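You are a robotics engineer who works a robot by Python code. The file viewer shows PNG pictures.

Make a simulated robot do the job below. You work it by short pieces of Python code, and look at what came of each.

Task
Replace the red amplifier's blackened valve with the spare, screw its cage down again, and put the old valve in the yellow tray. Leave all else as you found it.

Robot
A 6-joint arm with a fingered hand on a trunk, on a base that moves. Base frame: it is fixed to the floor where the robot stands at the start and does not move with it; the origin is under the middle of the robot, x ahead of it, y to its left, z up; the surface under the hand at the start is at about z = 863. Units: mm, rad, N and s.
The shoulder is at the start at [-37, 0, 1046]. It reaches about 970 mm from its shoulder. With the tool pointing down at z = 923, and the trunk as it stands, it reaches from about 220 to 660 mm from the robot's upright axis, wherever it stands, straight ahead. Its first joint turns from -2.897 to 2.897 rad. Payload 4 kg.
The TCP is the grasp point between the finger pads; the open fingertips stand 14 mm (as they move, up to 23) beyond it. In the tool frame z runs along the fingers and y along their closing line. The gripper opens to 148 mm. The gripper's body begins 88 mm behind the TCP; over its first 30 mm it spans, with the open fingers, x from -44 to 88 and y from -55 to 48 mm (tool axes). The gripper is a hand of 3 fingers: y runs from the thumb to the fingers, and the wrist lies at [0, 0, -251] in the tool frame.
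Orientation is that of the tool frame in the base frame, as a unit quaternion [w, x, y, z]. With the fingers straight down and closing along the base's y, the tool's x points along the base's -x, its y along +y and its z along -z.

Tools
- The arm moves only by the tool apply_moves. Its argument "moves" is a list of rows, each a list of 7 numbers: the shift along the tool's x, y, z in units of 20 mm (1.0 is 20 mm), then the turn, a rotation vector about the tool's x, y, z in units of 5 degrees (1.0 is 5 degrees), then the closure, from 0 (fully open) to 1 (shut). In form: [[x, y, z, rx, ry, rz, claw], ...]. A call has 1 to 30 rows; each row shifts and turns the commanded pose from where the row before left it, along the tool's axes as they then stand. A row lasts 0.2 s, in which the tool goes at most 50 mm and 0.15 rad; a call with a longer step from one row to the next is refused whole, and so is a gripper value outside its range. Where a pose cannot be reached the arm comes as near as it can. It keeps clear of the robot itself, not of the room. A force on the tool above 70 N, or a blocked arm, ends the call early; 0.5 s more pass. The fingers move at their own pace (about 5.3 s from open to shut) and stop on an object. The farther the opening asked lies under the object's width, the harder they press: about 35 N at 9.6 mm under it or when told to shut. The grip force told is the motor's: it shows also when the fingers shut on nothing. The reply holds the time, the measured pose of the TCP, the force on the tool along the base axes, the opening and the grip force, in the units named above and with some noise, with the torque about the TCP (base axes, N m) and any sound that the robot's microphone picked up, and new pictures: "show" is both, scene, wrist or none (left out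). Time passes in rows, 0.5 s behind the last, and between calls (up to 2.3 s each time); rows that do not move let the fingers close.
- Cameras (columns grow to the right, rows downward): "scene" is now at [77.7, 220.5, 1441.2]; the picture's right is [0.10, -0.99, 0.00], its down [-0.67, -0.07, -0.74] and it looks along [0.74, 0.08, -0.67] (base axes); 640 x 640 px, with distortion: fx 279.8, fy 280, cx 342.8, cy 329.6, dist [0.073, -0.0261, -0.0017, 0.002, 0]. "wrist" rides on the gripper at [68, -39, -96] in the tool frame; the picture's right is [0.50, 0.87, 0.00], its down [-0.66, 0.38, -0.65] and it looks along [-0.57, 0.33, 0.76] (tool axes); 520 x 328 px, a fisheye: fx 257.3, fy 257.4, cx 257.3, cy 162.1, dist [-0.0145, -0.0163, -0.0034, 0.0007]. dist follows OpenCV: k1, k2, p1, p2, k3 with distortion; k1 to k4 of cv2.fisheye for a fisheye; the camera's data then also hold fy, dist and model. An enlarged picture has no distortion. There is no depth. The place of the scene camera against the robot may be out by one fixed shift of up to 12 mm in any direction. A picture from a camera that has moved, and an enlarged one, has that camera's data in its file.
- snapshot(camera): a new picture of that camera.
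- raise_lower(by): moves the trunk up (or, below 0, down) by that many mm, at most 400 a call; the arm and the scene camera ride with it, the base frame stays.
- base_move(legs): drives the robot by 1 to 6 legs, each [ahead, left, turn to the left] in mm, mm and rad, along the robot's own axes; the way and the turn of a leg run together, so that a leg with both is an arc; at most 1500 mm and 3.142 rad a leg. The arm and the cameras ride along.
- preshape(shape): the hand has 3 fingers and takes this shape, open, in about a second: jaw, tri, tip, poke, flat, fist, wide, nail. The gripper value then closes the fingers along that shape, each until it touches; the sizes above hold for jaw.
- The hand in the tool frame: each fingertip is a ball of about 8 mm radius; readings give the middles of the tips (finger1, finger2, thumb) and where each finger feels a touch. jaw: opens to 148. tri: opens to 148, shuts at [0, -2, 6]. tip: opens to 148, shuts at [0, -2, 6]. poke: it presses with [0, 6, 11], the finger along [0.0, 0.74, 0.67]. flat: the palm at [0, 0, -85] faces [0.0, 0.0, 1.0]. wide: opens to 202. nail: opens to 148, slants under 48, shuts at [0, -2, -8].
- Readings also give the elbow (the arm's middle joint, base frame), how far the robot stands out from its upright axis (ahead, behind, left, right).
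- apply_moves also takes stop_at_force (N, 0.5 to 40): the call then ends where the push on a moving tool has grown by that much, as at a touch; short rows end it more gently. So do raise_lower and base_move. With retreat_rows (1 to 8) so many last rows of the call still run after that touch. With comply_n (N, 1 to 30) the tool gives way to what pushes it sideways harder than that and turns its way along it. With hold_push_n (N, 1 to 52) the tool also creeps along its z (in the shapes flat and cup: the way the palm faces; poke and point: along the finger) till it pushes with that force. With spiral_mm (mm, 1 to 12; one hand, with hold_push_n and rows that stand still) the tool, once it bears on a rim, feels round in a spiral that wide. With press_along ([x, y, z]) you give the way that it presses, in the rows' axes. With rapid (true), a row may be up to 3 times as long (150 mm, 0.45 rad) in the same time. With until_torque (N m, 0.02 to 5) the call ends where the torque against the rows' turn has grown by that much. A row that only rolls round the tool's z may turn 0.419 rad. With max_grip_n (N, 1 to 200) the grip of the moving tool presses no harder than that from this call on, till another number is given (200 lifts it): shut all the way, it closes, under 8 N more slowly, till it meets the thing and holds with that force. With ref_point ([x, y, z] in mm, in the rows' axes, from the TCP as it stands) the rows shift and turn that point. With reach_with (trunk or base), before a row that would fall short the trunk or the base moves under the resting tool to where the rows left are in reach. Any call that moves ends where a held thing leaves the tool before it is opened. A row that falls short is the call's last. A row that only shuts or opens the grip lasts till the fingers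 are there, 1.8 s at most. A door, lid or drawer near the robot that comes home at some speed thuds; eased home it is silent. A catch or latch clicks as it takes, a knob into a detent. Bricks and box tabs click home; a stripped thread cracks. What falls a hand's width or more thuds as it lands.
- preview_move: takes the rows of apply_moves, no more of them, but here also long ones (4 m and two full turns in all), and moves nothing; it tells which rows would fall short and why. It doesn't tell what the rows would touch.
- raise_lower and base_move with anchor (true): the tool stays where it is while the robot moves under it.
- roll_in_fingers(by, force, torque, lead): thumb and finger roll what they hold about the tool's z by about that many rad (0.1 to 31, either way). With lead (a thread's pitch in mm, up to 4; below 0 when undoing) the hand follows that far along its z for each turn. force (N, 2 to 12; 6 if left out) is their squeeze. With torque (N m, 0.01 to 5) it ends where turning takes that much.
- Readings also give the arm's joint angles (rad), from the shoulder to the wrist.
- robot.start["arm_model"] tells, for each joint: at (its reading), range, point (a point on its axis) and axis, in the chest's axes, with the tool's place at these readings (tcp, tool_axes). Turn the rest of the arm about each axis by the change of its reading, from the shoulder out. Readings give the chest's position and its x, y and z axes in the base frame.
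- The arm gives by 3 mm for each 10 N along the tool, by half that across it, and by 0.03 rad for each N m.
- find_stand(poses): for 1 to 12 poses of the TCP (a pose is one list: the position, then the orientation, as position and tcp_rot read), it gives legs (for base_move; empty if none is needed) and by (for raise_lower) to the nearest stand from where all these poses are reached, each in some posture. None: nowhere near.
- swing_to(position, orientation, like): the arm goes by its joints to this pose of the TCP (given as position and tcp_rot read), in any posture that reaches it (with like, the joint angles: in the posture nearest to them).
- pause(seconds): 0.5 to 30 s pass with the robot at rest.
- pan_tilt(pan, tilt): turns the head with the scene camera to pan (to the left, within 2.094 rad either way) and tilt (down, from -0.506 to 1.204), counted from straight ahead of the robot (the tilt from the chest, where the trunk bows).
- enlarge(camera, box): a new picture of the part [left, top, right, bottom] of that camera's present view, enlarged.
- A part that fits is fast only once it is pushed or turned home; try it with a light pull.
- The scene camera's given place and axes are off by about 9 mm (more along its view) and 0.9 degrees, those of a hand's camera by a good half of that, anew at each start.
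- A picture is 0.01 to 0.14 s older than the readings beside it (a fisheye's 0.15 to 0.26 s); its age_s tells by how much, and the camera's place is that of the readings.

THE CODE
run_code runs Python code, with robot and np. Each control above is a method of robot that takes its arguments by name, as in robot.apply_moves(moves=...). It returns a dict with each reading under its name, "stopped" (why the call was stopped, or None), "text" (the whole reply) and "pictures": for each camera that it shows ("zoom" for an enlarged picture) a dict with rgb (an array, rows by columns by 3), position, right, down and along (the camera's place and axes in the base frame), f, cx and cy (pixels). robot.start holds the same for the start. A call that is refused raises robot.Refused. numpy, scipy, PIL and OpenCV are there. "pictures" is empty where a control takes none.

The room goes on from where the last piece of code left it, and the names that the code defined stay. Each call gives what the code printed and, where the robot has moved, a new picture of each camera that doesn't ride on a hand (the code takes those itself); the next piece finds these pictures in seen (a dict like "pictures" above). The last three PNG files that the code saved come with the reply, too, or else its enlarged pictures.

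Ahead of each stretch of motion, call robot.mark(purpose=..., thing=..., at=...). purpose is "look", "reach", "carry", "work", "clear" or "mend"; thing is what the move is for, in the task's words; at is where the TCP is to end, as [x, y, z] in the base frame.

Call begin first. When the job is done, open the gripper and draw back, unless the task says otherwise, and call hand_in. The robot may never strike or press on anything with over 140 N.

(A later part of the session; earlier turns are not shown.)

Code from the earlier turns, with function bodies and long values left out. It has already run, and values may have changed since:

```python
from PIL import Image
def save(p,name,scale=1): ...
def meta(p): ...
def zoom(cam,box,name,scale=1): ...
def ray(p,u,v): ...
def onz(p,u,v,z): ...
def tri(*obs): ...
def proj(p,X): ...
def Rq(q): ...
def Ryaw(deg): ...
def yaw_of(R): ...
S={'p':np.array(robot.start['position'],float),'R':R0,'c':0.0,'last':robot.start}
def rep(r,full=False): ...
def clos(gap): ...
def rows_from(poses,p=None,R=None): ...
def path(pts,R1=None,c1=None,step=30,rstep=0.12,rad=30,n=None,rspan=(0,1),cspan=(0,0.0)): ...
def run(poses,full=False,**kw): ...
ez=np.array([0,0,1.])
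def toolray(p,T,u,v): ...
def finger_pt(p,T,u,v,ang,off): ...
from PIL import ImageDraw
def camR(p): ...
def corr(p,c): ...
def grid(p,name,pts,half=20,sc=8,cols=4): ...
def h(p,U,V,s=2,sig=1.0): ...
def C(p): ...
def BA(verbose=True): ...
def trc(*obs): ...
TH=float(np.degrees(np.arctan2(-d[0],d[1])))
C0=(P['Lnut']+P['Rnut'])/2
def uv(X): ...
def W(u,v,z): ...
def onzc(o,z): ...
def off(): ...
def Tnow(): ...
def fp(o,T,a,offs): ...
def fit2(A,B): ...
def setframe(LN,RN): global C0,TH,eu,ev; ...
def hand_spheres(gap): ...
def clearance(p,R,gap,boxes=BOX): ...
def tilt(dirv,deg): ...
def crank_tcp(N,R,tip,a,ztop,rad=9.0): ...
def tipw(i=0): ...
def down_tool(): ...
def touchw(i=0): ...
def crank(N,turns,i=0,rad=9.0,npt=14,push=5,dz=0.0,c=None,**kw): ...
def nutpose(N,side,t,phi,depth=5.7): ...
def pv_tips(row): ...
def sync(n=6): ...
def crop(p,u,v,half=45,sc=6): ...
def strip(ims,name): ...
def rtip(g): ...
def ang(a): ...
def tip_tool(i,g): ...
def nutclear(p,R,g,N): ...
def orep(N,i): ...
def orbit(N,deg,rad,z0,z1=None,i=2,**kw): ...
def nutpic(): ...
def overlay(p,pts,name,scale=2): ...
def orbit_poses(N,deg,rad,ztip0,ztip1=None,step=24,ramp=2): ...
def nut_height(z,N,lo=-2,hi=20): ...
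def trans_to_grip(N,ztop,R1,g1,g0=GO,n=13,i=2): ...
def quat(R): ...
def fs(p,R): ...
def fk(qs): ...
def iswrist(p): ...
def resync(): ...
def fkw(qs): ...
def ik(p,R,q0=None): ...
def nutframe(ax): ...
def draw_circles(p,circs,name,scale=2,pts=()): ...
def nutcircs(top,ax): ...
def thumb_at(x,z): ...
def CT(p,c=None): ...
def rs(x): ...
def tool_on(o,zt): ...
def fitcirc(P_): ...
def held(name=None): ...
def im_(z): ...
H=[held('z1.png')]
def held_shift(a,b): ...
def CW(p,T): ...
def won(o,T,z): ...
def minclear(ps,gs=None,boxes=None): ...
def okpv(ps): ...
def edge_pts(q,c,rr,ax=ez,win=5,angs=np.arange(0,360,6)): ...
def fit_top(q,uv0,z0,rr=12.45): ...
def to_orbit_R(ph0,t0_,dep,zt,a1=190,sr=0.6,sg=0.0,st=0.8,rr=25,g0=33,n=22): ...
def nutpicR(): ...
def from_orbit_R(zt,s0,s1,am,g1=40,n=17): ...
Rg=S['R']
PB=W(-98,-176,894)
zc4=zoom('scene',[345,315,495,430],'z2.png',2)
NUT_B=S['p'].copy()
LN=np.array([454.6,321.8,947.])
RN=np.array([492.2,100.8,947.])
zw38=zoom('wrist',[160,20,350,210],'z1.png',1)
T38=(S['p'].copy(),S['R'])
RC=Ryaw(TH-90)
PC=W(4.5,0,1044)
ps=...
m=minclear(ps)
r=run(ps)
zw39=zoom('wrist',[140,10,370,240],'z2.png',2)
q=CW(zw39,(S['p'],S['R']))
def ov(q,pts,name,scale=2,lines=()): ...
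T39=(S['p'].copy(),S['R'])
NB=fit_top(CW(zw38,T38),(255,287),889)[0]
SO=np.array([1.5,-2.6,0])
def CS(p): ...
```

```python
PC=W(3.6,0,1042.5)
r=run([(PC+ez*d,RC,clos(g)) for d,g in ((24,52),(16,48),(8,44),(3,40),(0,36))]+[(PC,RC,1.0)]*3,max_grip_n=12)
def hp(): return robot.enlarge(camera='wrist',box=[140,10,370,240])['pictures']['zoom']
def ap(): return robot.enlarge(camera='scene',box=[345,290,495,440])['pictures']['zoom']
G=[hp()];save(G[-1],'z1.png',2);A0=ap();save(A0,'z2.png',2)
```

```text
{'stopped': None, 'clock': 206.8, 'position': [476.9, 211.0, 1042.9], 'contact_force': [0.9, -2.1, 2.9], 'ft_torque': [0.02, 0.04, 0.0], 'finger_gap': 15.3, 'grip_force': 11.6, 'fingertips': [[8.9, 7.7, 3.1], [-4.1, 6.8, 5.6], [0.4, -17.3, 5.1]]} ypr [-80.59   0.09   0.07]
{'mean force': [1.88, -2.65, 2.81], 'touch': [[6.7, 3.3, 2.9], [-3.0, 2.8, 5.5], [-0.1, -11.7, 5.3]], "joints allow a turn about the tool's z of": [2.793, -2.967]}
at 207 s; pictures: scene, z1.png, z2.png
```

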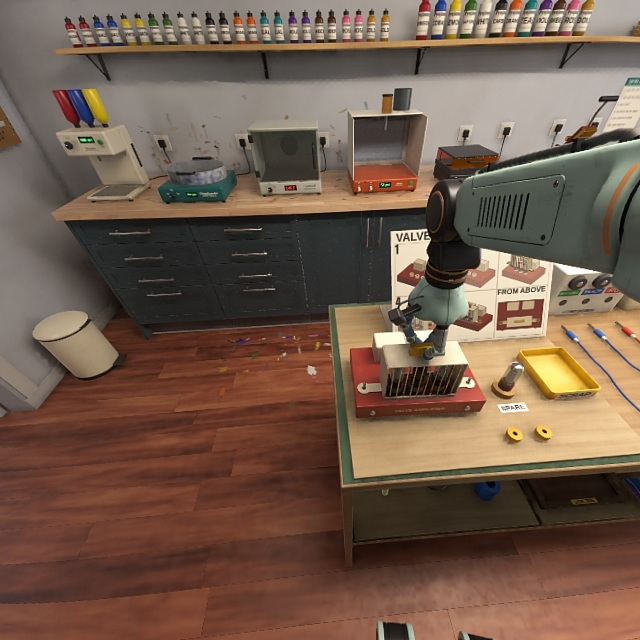

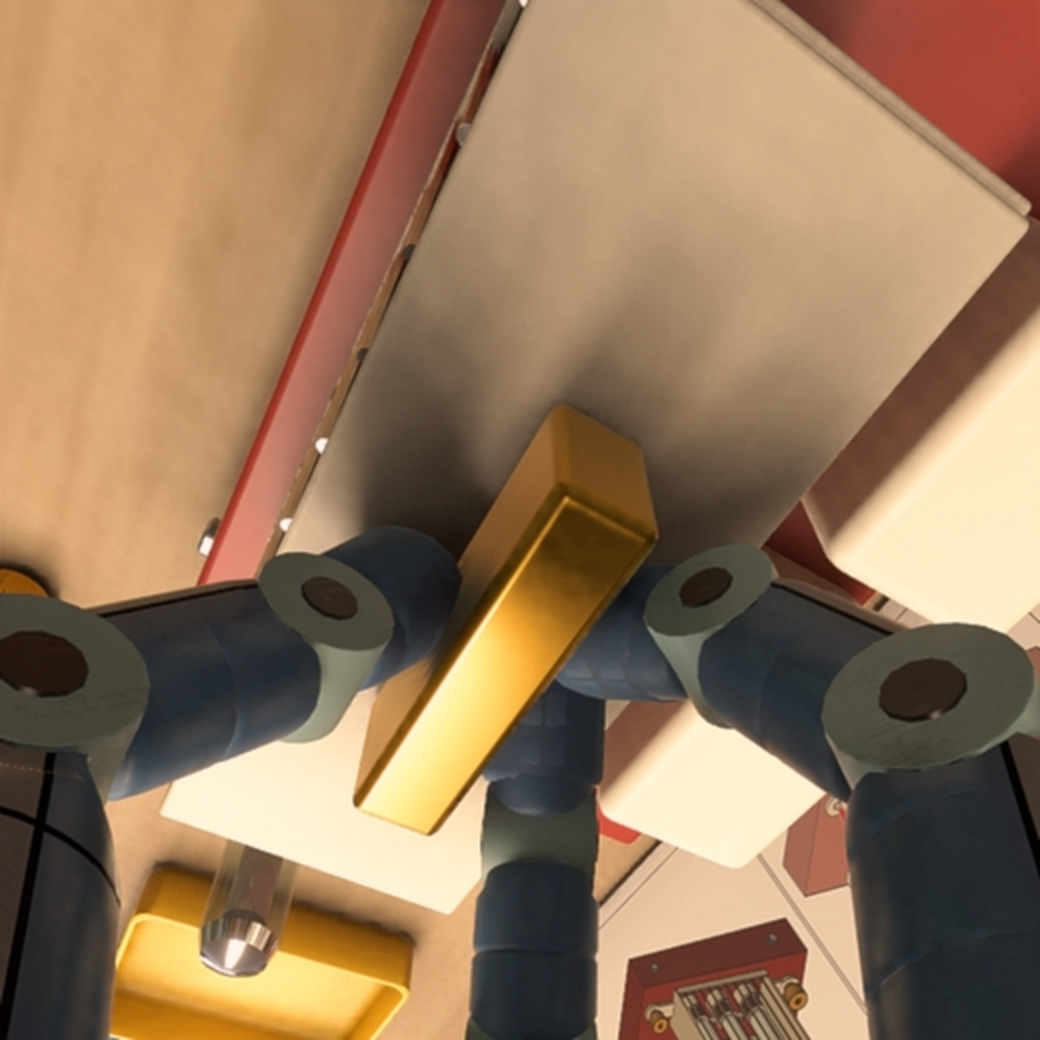

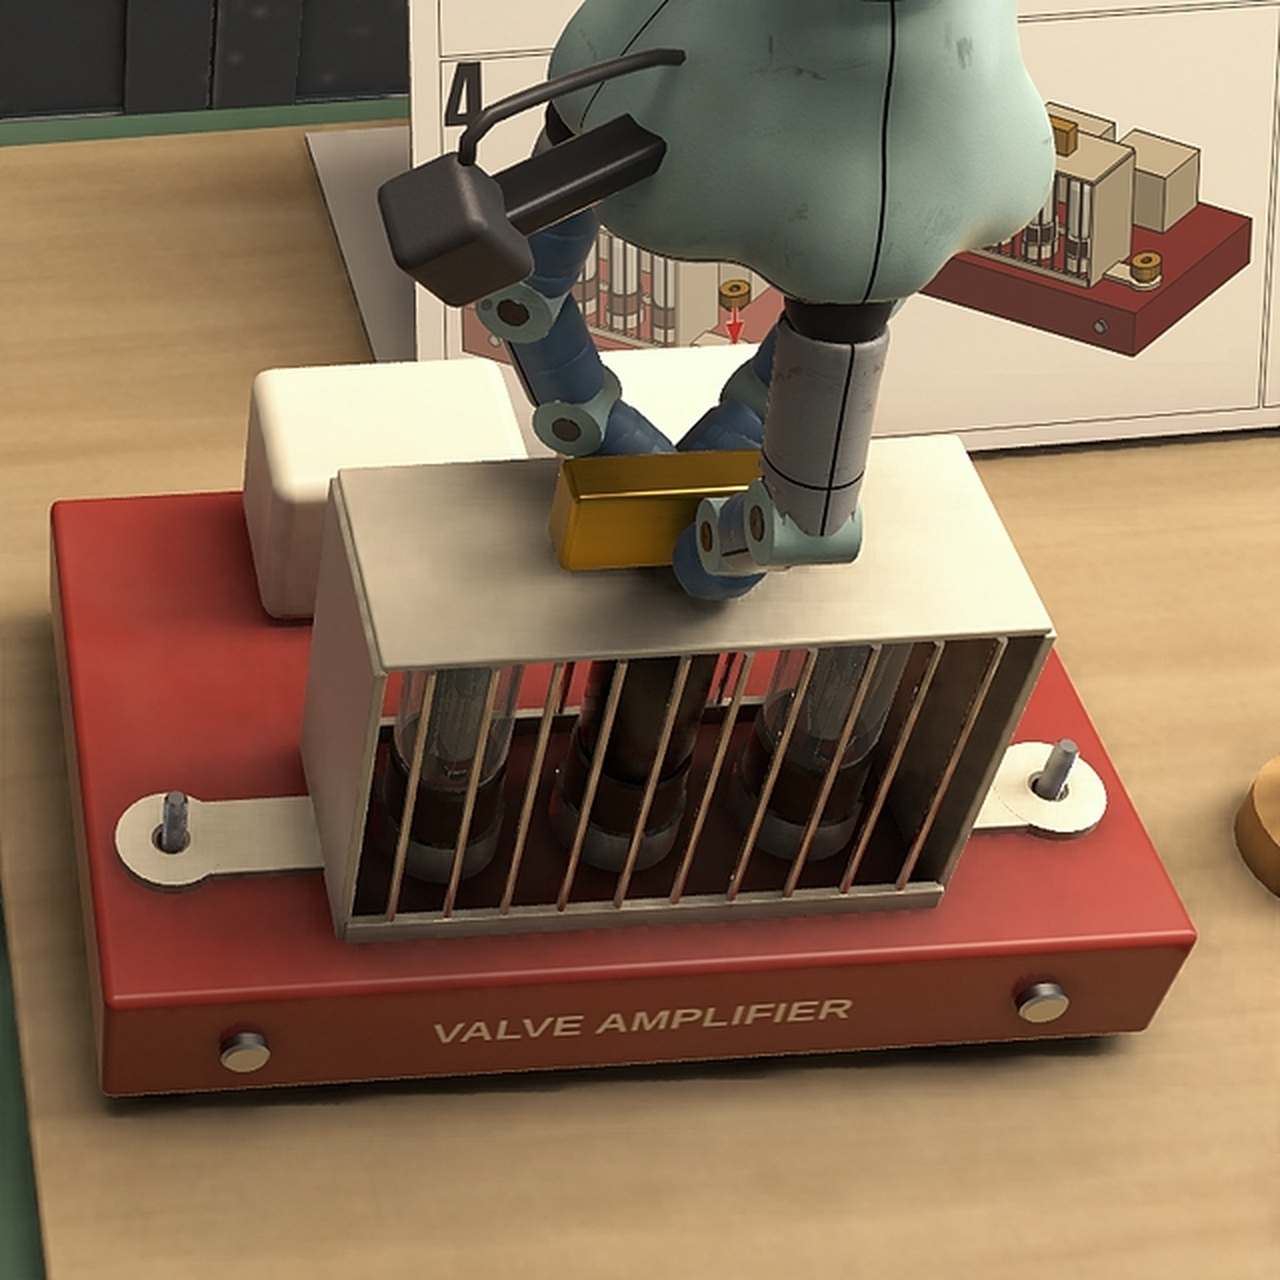

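```python
robot.mark(purpose='carry',thing='cage',at=W(-105,0,989).tolist())
p1=PC+np.array([1.0,-1.3,0])
r=run([(PC+(p1-PC)*s+ez*d,RC,1.0) for s,d in ((.5,1.5),(1,4),(1,7),(1,10),(1,12),(1,12),(1,12))],stop_at_force=14)
G.append(hp());save(G[-1],'z1.png',2);A1=ap();save(A1,'z2.png',2)
```

```text
{'stopped': None, 'clock': 208.4, 'position': [477.6, 210.2, 1055.2], 'contact_force': [-0.6, -0.8, -2.5], 'ft_torque': [0.04, 0.0, -0.04], 'finger_gap': 14.8, 'grip_force': 11.8, 'fingertips': [[9.9, 6.3, 3.5], [-4.2, 5.8, 5.4], [0.0, -18.9, 5.6]]} ypr [-80.59   0.09   0.07]
{'mean force': [-0.1, -0.49, -1.99], 'touch': [[8.6, 0.4, 4.7], [-3.8, 0.1, 4.8], [-0.5, -14.9, 6.5]], "joints allow a turn about the tool's z of": [2.967, -2.967]}
at 208 s; pictures: scene, z1.png, z2.png
```

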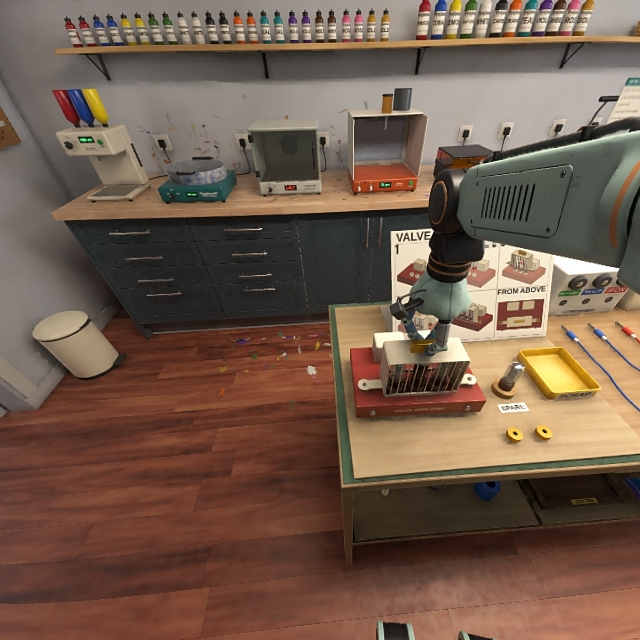

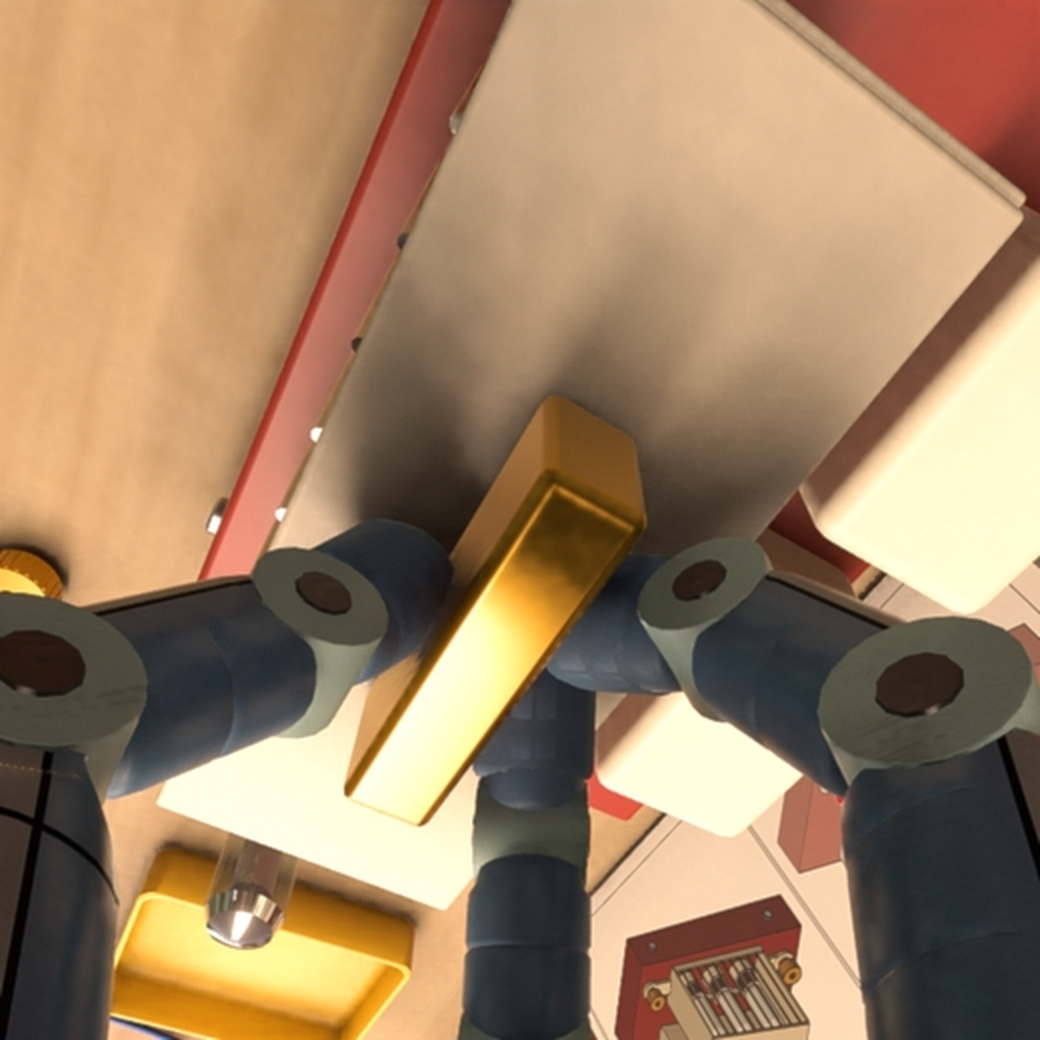

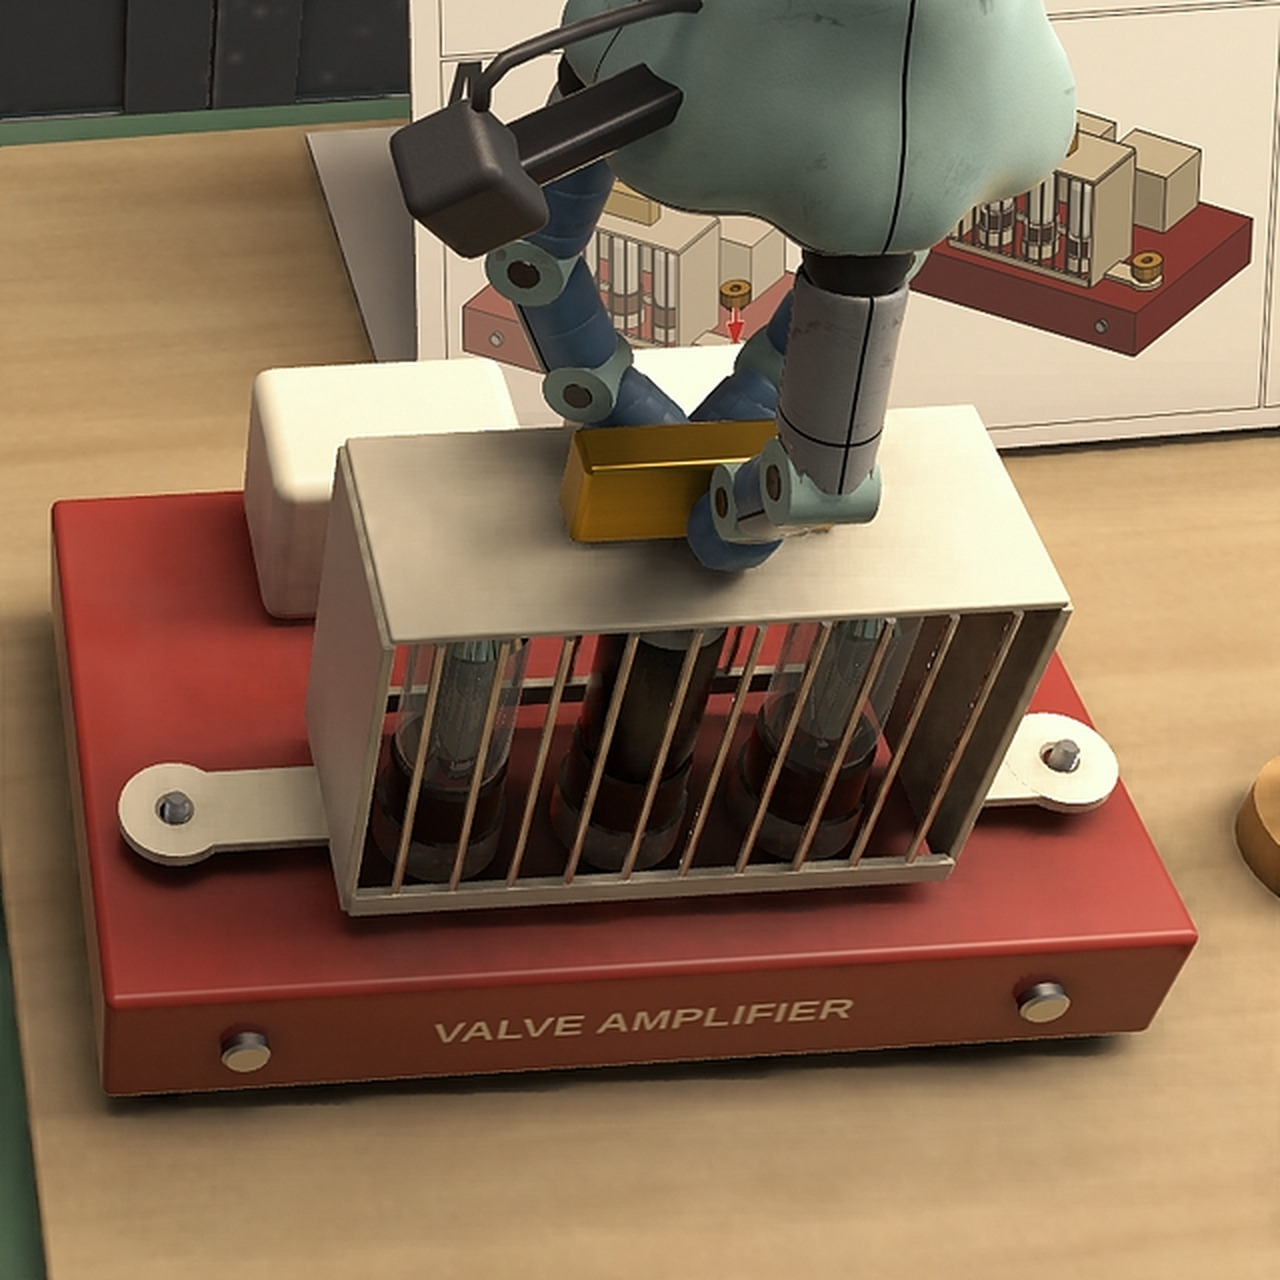

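```python
PC_on=S['p'].copy()
r=run([(p1+ez*d,RC,1.0) for d in (15,19,24,29,34)],stop_at_force=4)
G.append(hp());A2=ap();strip([im_(G[-2]),im_(G[-1])],'z1.png');save(A2,'z2.png',2)
```

```text
{'stopped': None, 'clock': 209.8, 'position': [478.7, 210.0, 1077.0], 'contact_force': [-0.6, -0.9, -3.0], 'ft_torque': [0.01, -0.02, -0.02], 'finger_gap': 16.0, 'grip_force': 11.6, 'fingertips': [[9.9, 4.5, 2.4], [-4.2, 5.8, 5.4], [0.0, -18.9, 5.6]]} ypr [-80.59  -0.07   0.09]
{'touch': [[11.0, -0.3, 4.8], [-4.4, 1.3, 5.5], [0.9, -14.5, 6.2]], "joints allow a turn about the tool's z of": [2.967, -2.967]}
at 210 s; pictures: scene, z1.png, z2.png
```

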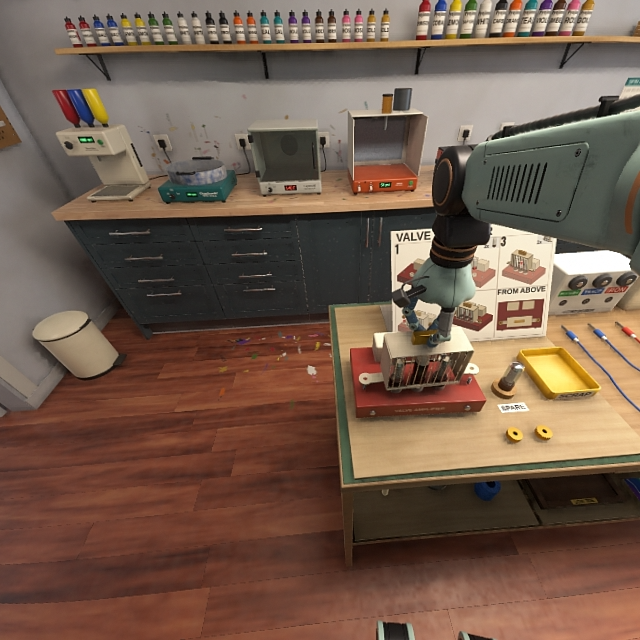

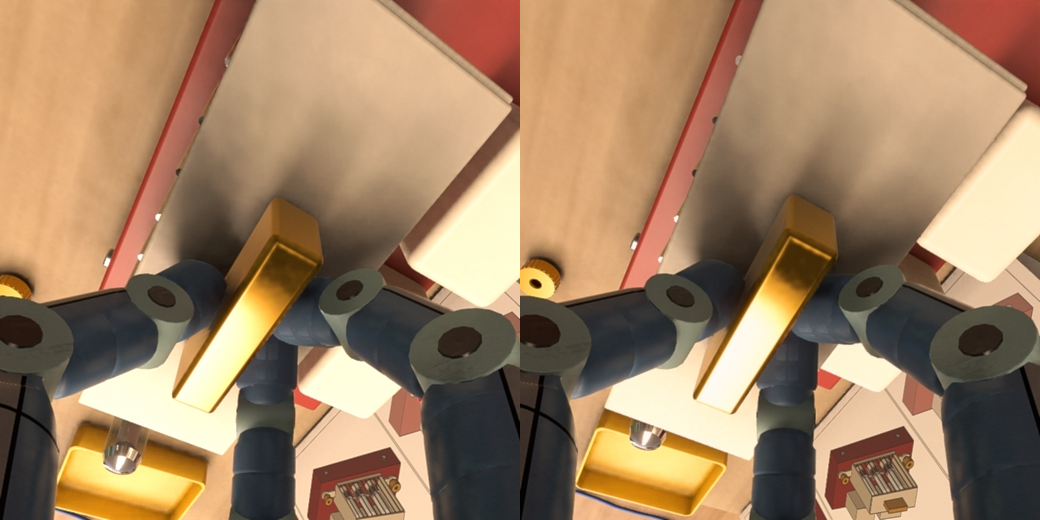

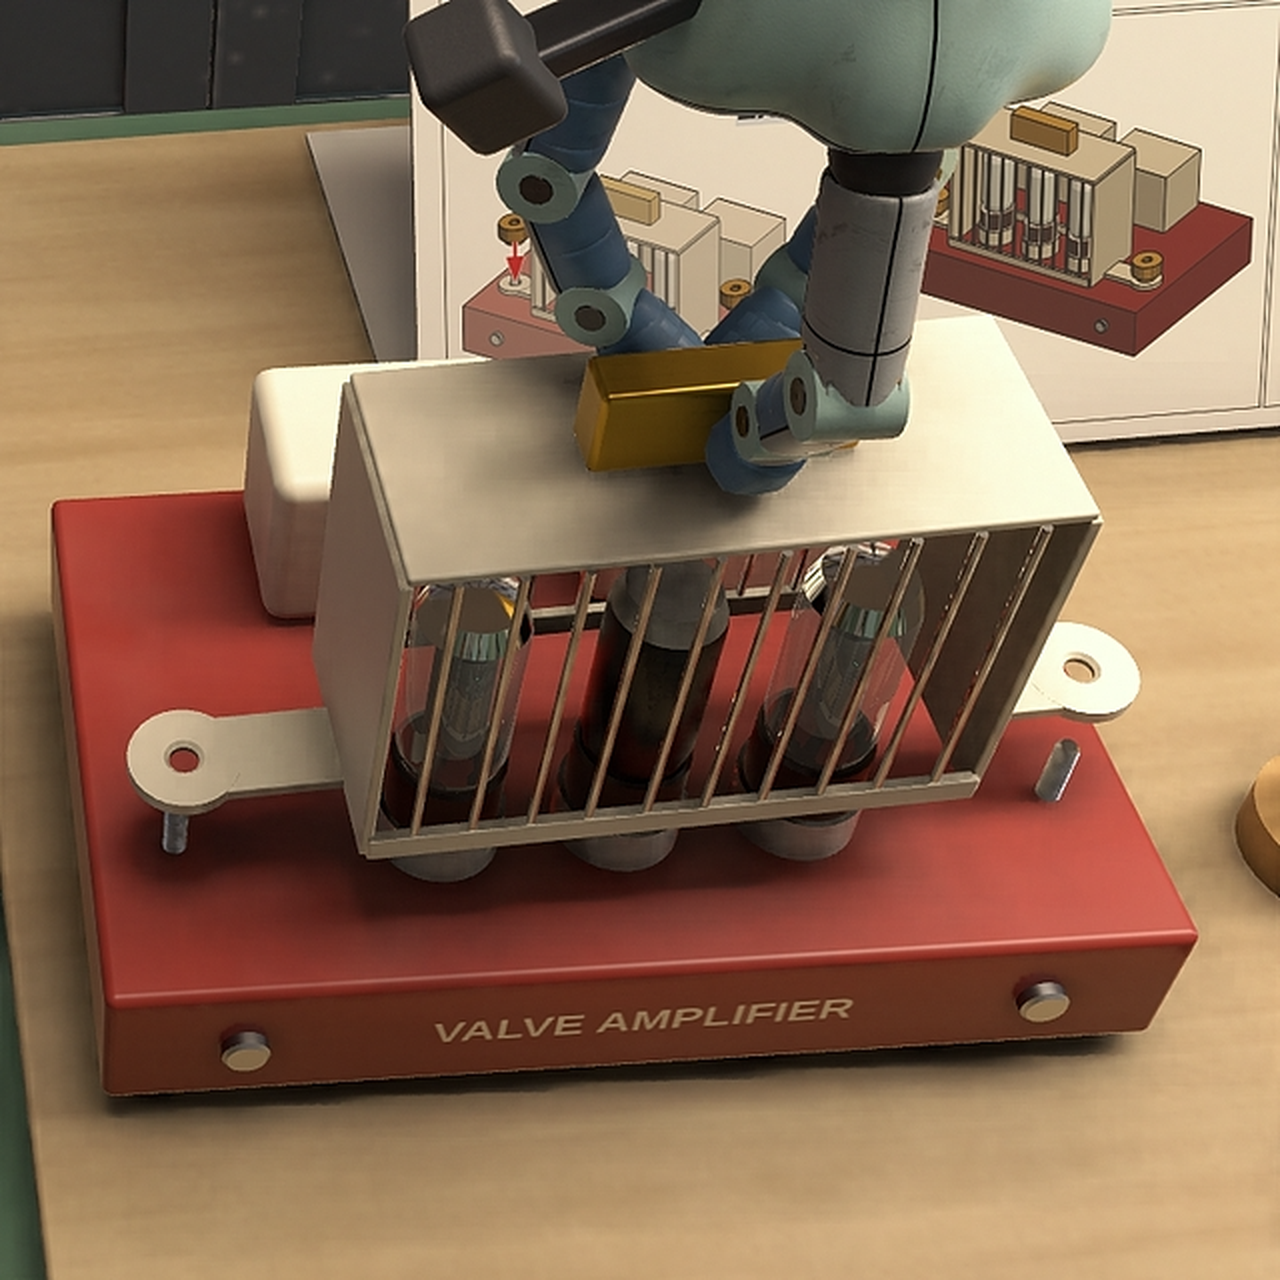

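```python
RC2=Ryaw(TH-92)
ps=path([p1+ez*110],RC2,n=12);okpv(ps)
r=run(ps,max_grip_n=8)
def ap2(): return robot.enlarge(camera='scene',box=[335,270,515,450])['pictures']['zoom']
G.append(hp());A3=ap2();strip([im_(G[-2]),im_(G[-1])],'z1.png');save(A3,'z2.png',2)
```

```text
12 every row is in reach
{'stopped': None, 'clock': 212.6, 'position': [477.8, 209.0, 1152.0], 'contact_force': [0.0, -0.3, -1.8], 'ft_torque': [0.01, -0.03, 0.01], 'finger_gap': 15.0, 'grip_force': 8.2, 'fingertips': [[10.4, 5.9, 3.9], [-4.2, 5.8, 5.4], [0.0, -18.9, 5.6]]} ypr [-82.05  -0.08   0.09]
{'touch': [[10.2, -0.5, 3.6], [-3.6, 0.3, 6.2], [0.4, -14.6, 6.0]], "joints allow a turn about the tool's z of": [2.793, -2.967]}
at 213 s; pictures: scene, z1.png, z2.png
```

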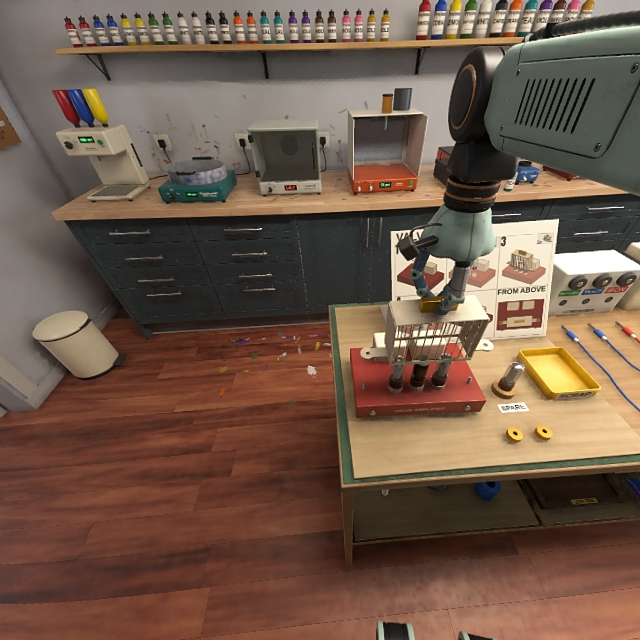

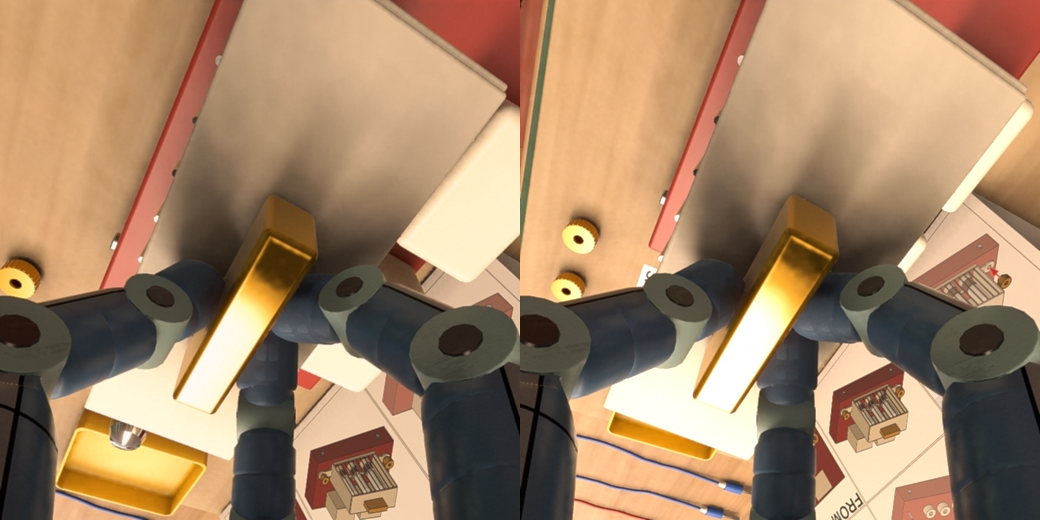

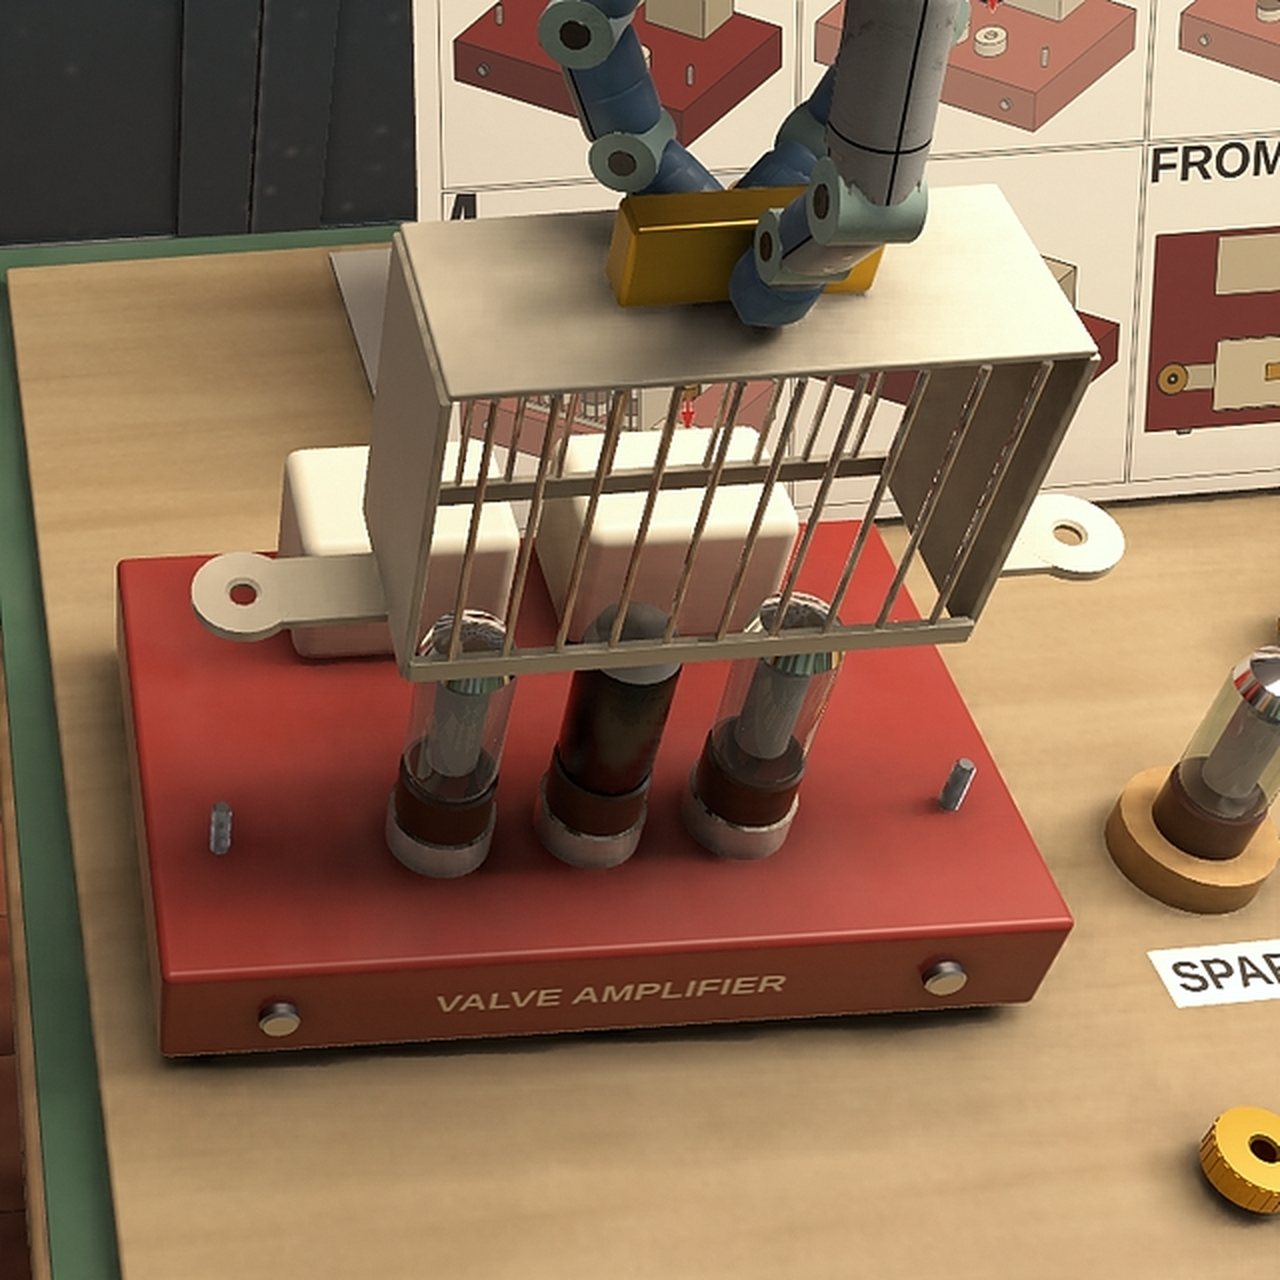

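```python
def on_axis(q,U,N):
    o,d=ray(q,*U);t=((N[:2]-o[:2])@d[:2])/(d[:2]@d[:2]);return o+t*d
vt=on_axis(CS(A3),(316,311),C0);print('valve top',vt,uv(vt));assert vt[2]<1024
PK=W(-102,-1,998)
ps=path([W(-50,-1,1154),W(-102,-1,1140),PK],step=18,rad=35);okpv(ps)
r=run(ps)
G.append(hp())
if not r['stopped']:
    r=run([(PK-ez*d,S['R'],S['c']) for d in np.arange(1.5,16,1.5)],stop_at_force=3.5)
    sync()
G.append(hp());A4=robot.enlarge(camera='scene',box=[335,320,515,500])['pictures']['zoom'];strip([im_(G[-2]),im_(G[-1])],'z1.png');save(A4,'z2.png',2)
```

```text
valve top [ 474.02  213.46 1016.4 ] [   0.97    2.02 1016.4 ]
18 every row is in reach
{'stopped': None, 'clock': 216.7, 'position': [373.1, 192.0, 996.7], 'contact_force': [-0.4, -0.3, -2.4], 'ft_torque': [-0.06, -0.01, 0.0], 'finger_gap': 15.1, 'grip_force': 8.0, 'fingertips': [[10.4, 5.9, 3.9], [-4.2, 5.8, 5.4], [0.0, -18.9, 5.6]]} ypr [-82.46  -0.16   0.01]
{'touch': [[10.8, 0.3, 4.6], [-4.1, 0.8, 5.9], [0.2, -13.3, 6.1]], "joints allow a turn about the tool's z of": [2.793, -3.142]}
{'stopped': "stopped in row 5: the force on the tool changed by as much as was asked; the commanded pose now lies on the row's line, as far along as the tool got", 'clock': 218.2, 'position': [372.7, 193.8, 993.6], 'contact_force': [0.5, -0.1, -2.0], 'ft_torque': [0.02, 0.02, 0.02], 'finger_gap': 15.7, 'grip_force': 7.5, 'fingertips': [[10.4, 5.9, 3.9], [-4.2, 5.8, 5.4], [0.0, -18.9, 5.6]]} ypr [-82.46  -0.16   0.01]
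{'touch': [[10.4, 0.2, 3.7], [-4.0, 0.9, 4.6], [0.4, -13.7, 6.5]], "joints allow a turn about the tool's z of": [2.793, -3.142], 'stopped in row 5': "the force on the tool changed by as much as was asked; the commanded pose now lies on the row's line, as far along as the tool got"}
STOPPED stopped in row 5: the force on the tool changed by as much as was asked; the commanded pose now lies on the row's line, as far along as the tool got
sync [372.81 193.95 994.35] was [372.7 193.8 993.6] meas [372.7, 193.8, 993.6]
at 218 s; pictures: scene, z1.png, z2.png
```

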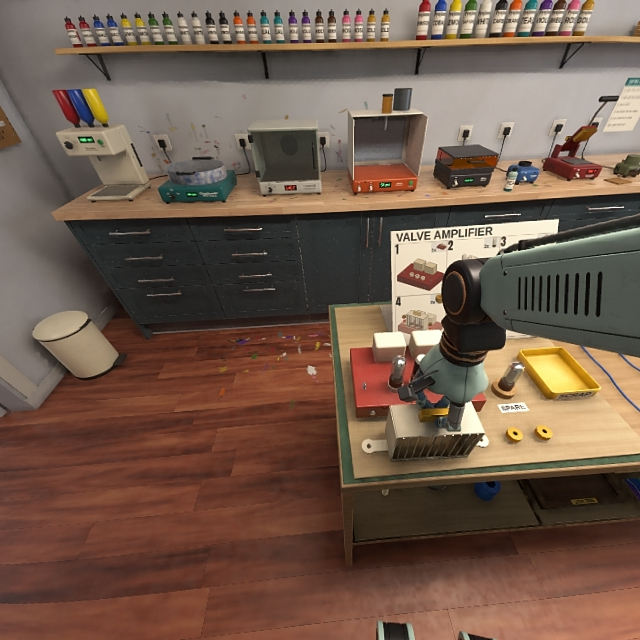

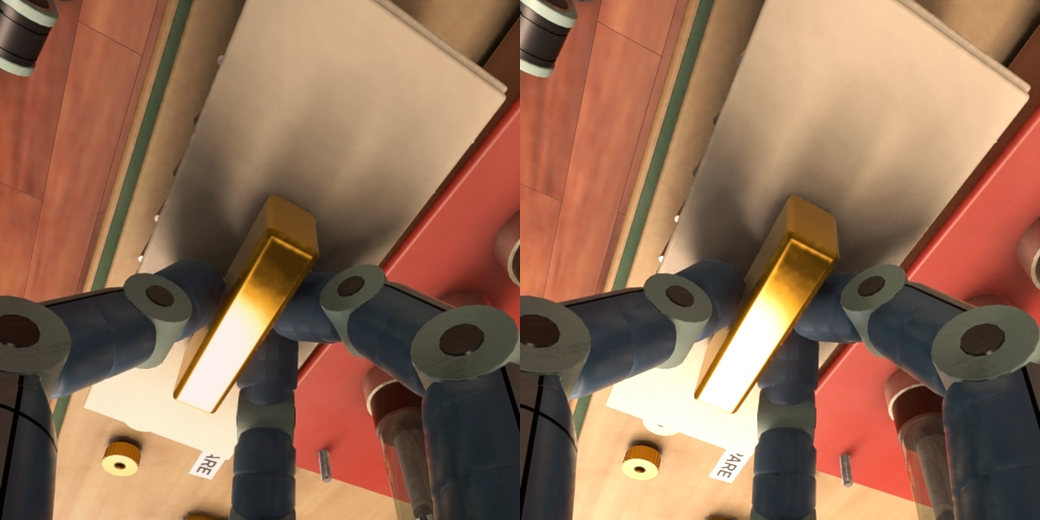

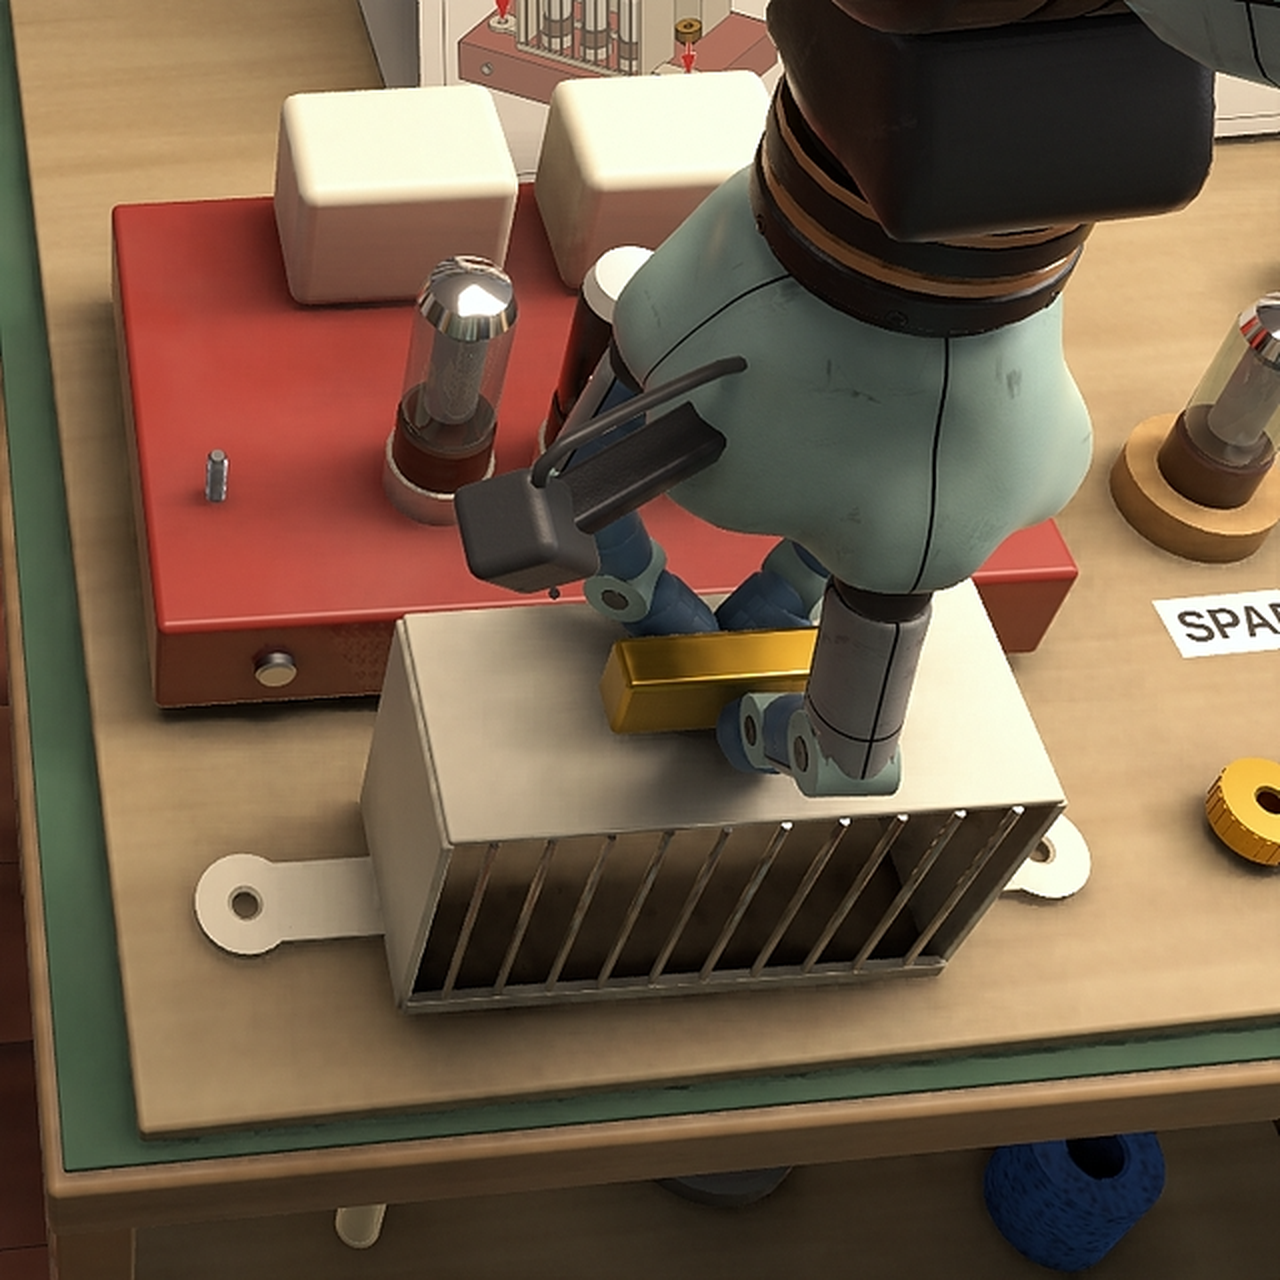

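```python
PK=S['p']-ez*2.3
robot.mark(purpose='clear',thing='cage',at=(PK+ez*35).tolist())
r=run([(PK+ez*1,RC2,1.0),(PK,RC2,1.0),(PK,RC2,clos(36))])
G.append(hp());TK=(S['p'].copy(),S['R'])
robot.mark(purpose='reach',thing='blackened valve',at=W(0,0,1003).tolist())
ps=path([PK+ez*62,W(0,0,1056),W(0,0,1040)],RC,step=18,rad=25,rspan=(0.3,0.9));okpv(ps)
r=run(ps)
zw40=zoom('wrist',[150,20,360,230],'z1.png',2);T40=(S['p'].copy(),S['R'])
A5=zoom('scene',[375,325,465,415],'z2.png',2);save(G[-1],'z3.png')
print(proj(CW(zw40,T40),W(0,0,1016))*2,off())
```

```text
{'stopped': None, 'clock': 219.9, 'position': [371.7, 193.6, 992.1], 'contact_force': [-0.8, 0.1, 0.0], 'ft_torque': [-0.02, 0.0, 0.02], 'finger_gap': 40.2, 'grip_force': 0.0, 'fingertips': [[23.0, 13.3, 6.6], [-27.3, 14.1, 4.5], [0.4, -25.3, 7.1]]} ypr [-82.46  -0.16   0.01]
{"joints allow a turn about the tool's z of": [2.793, -3.142]}
13 every row is in reach
{'stopped': None, 'clock': 222.9, 'position': [472.5, 210.0, 1041.0], 'contact_force': [0.2, 0.9, -0.8], 'ft_torque': [0.02, 0.01, 0.04], 'finger_gap': 36.3, 'grip_force': 0.1, 'fingertips': [[21.9, 13.4, 6.5], [-22.5, 12.9, 7.0], [0.4, -25.3, 7.1]]} ypr [-80.51   0.09   0.07]
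{"joints allow a turn about the tool's z of": [2.793, -2.967]}
[516.2  572.05] [-0.9 -1.3  1. ]
at 223 s; pictures: scene, z1.png, z2.png, z3.png
```

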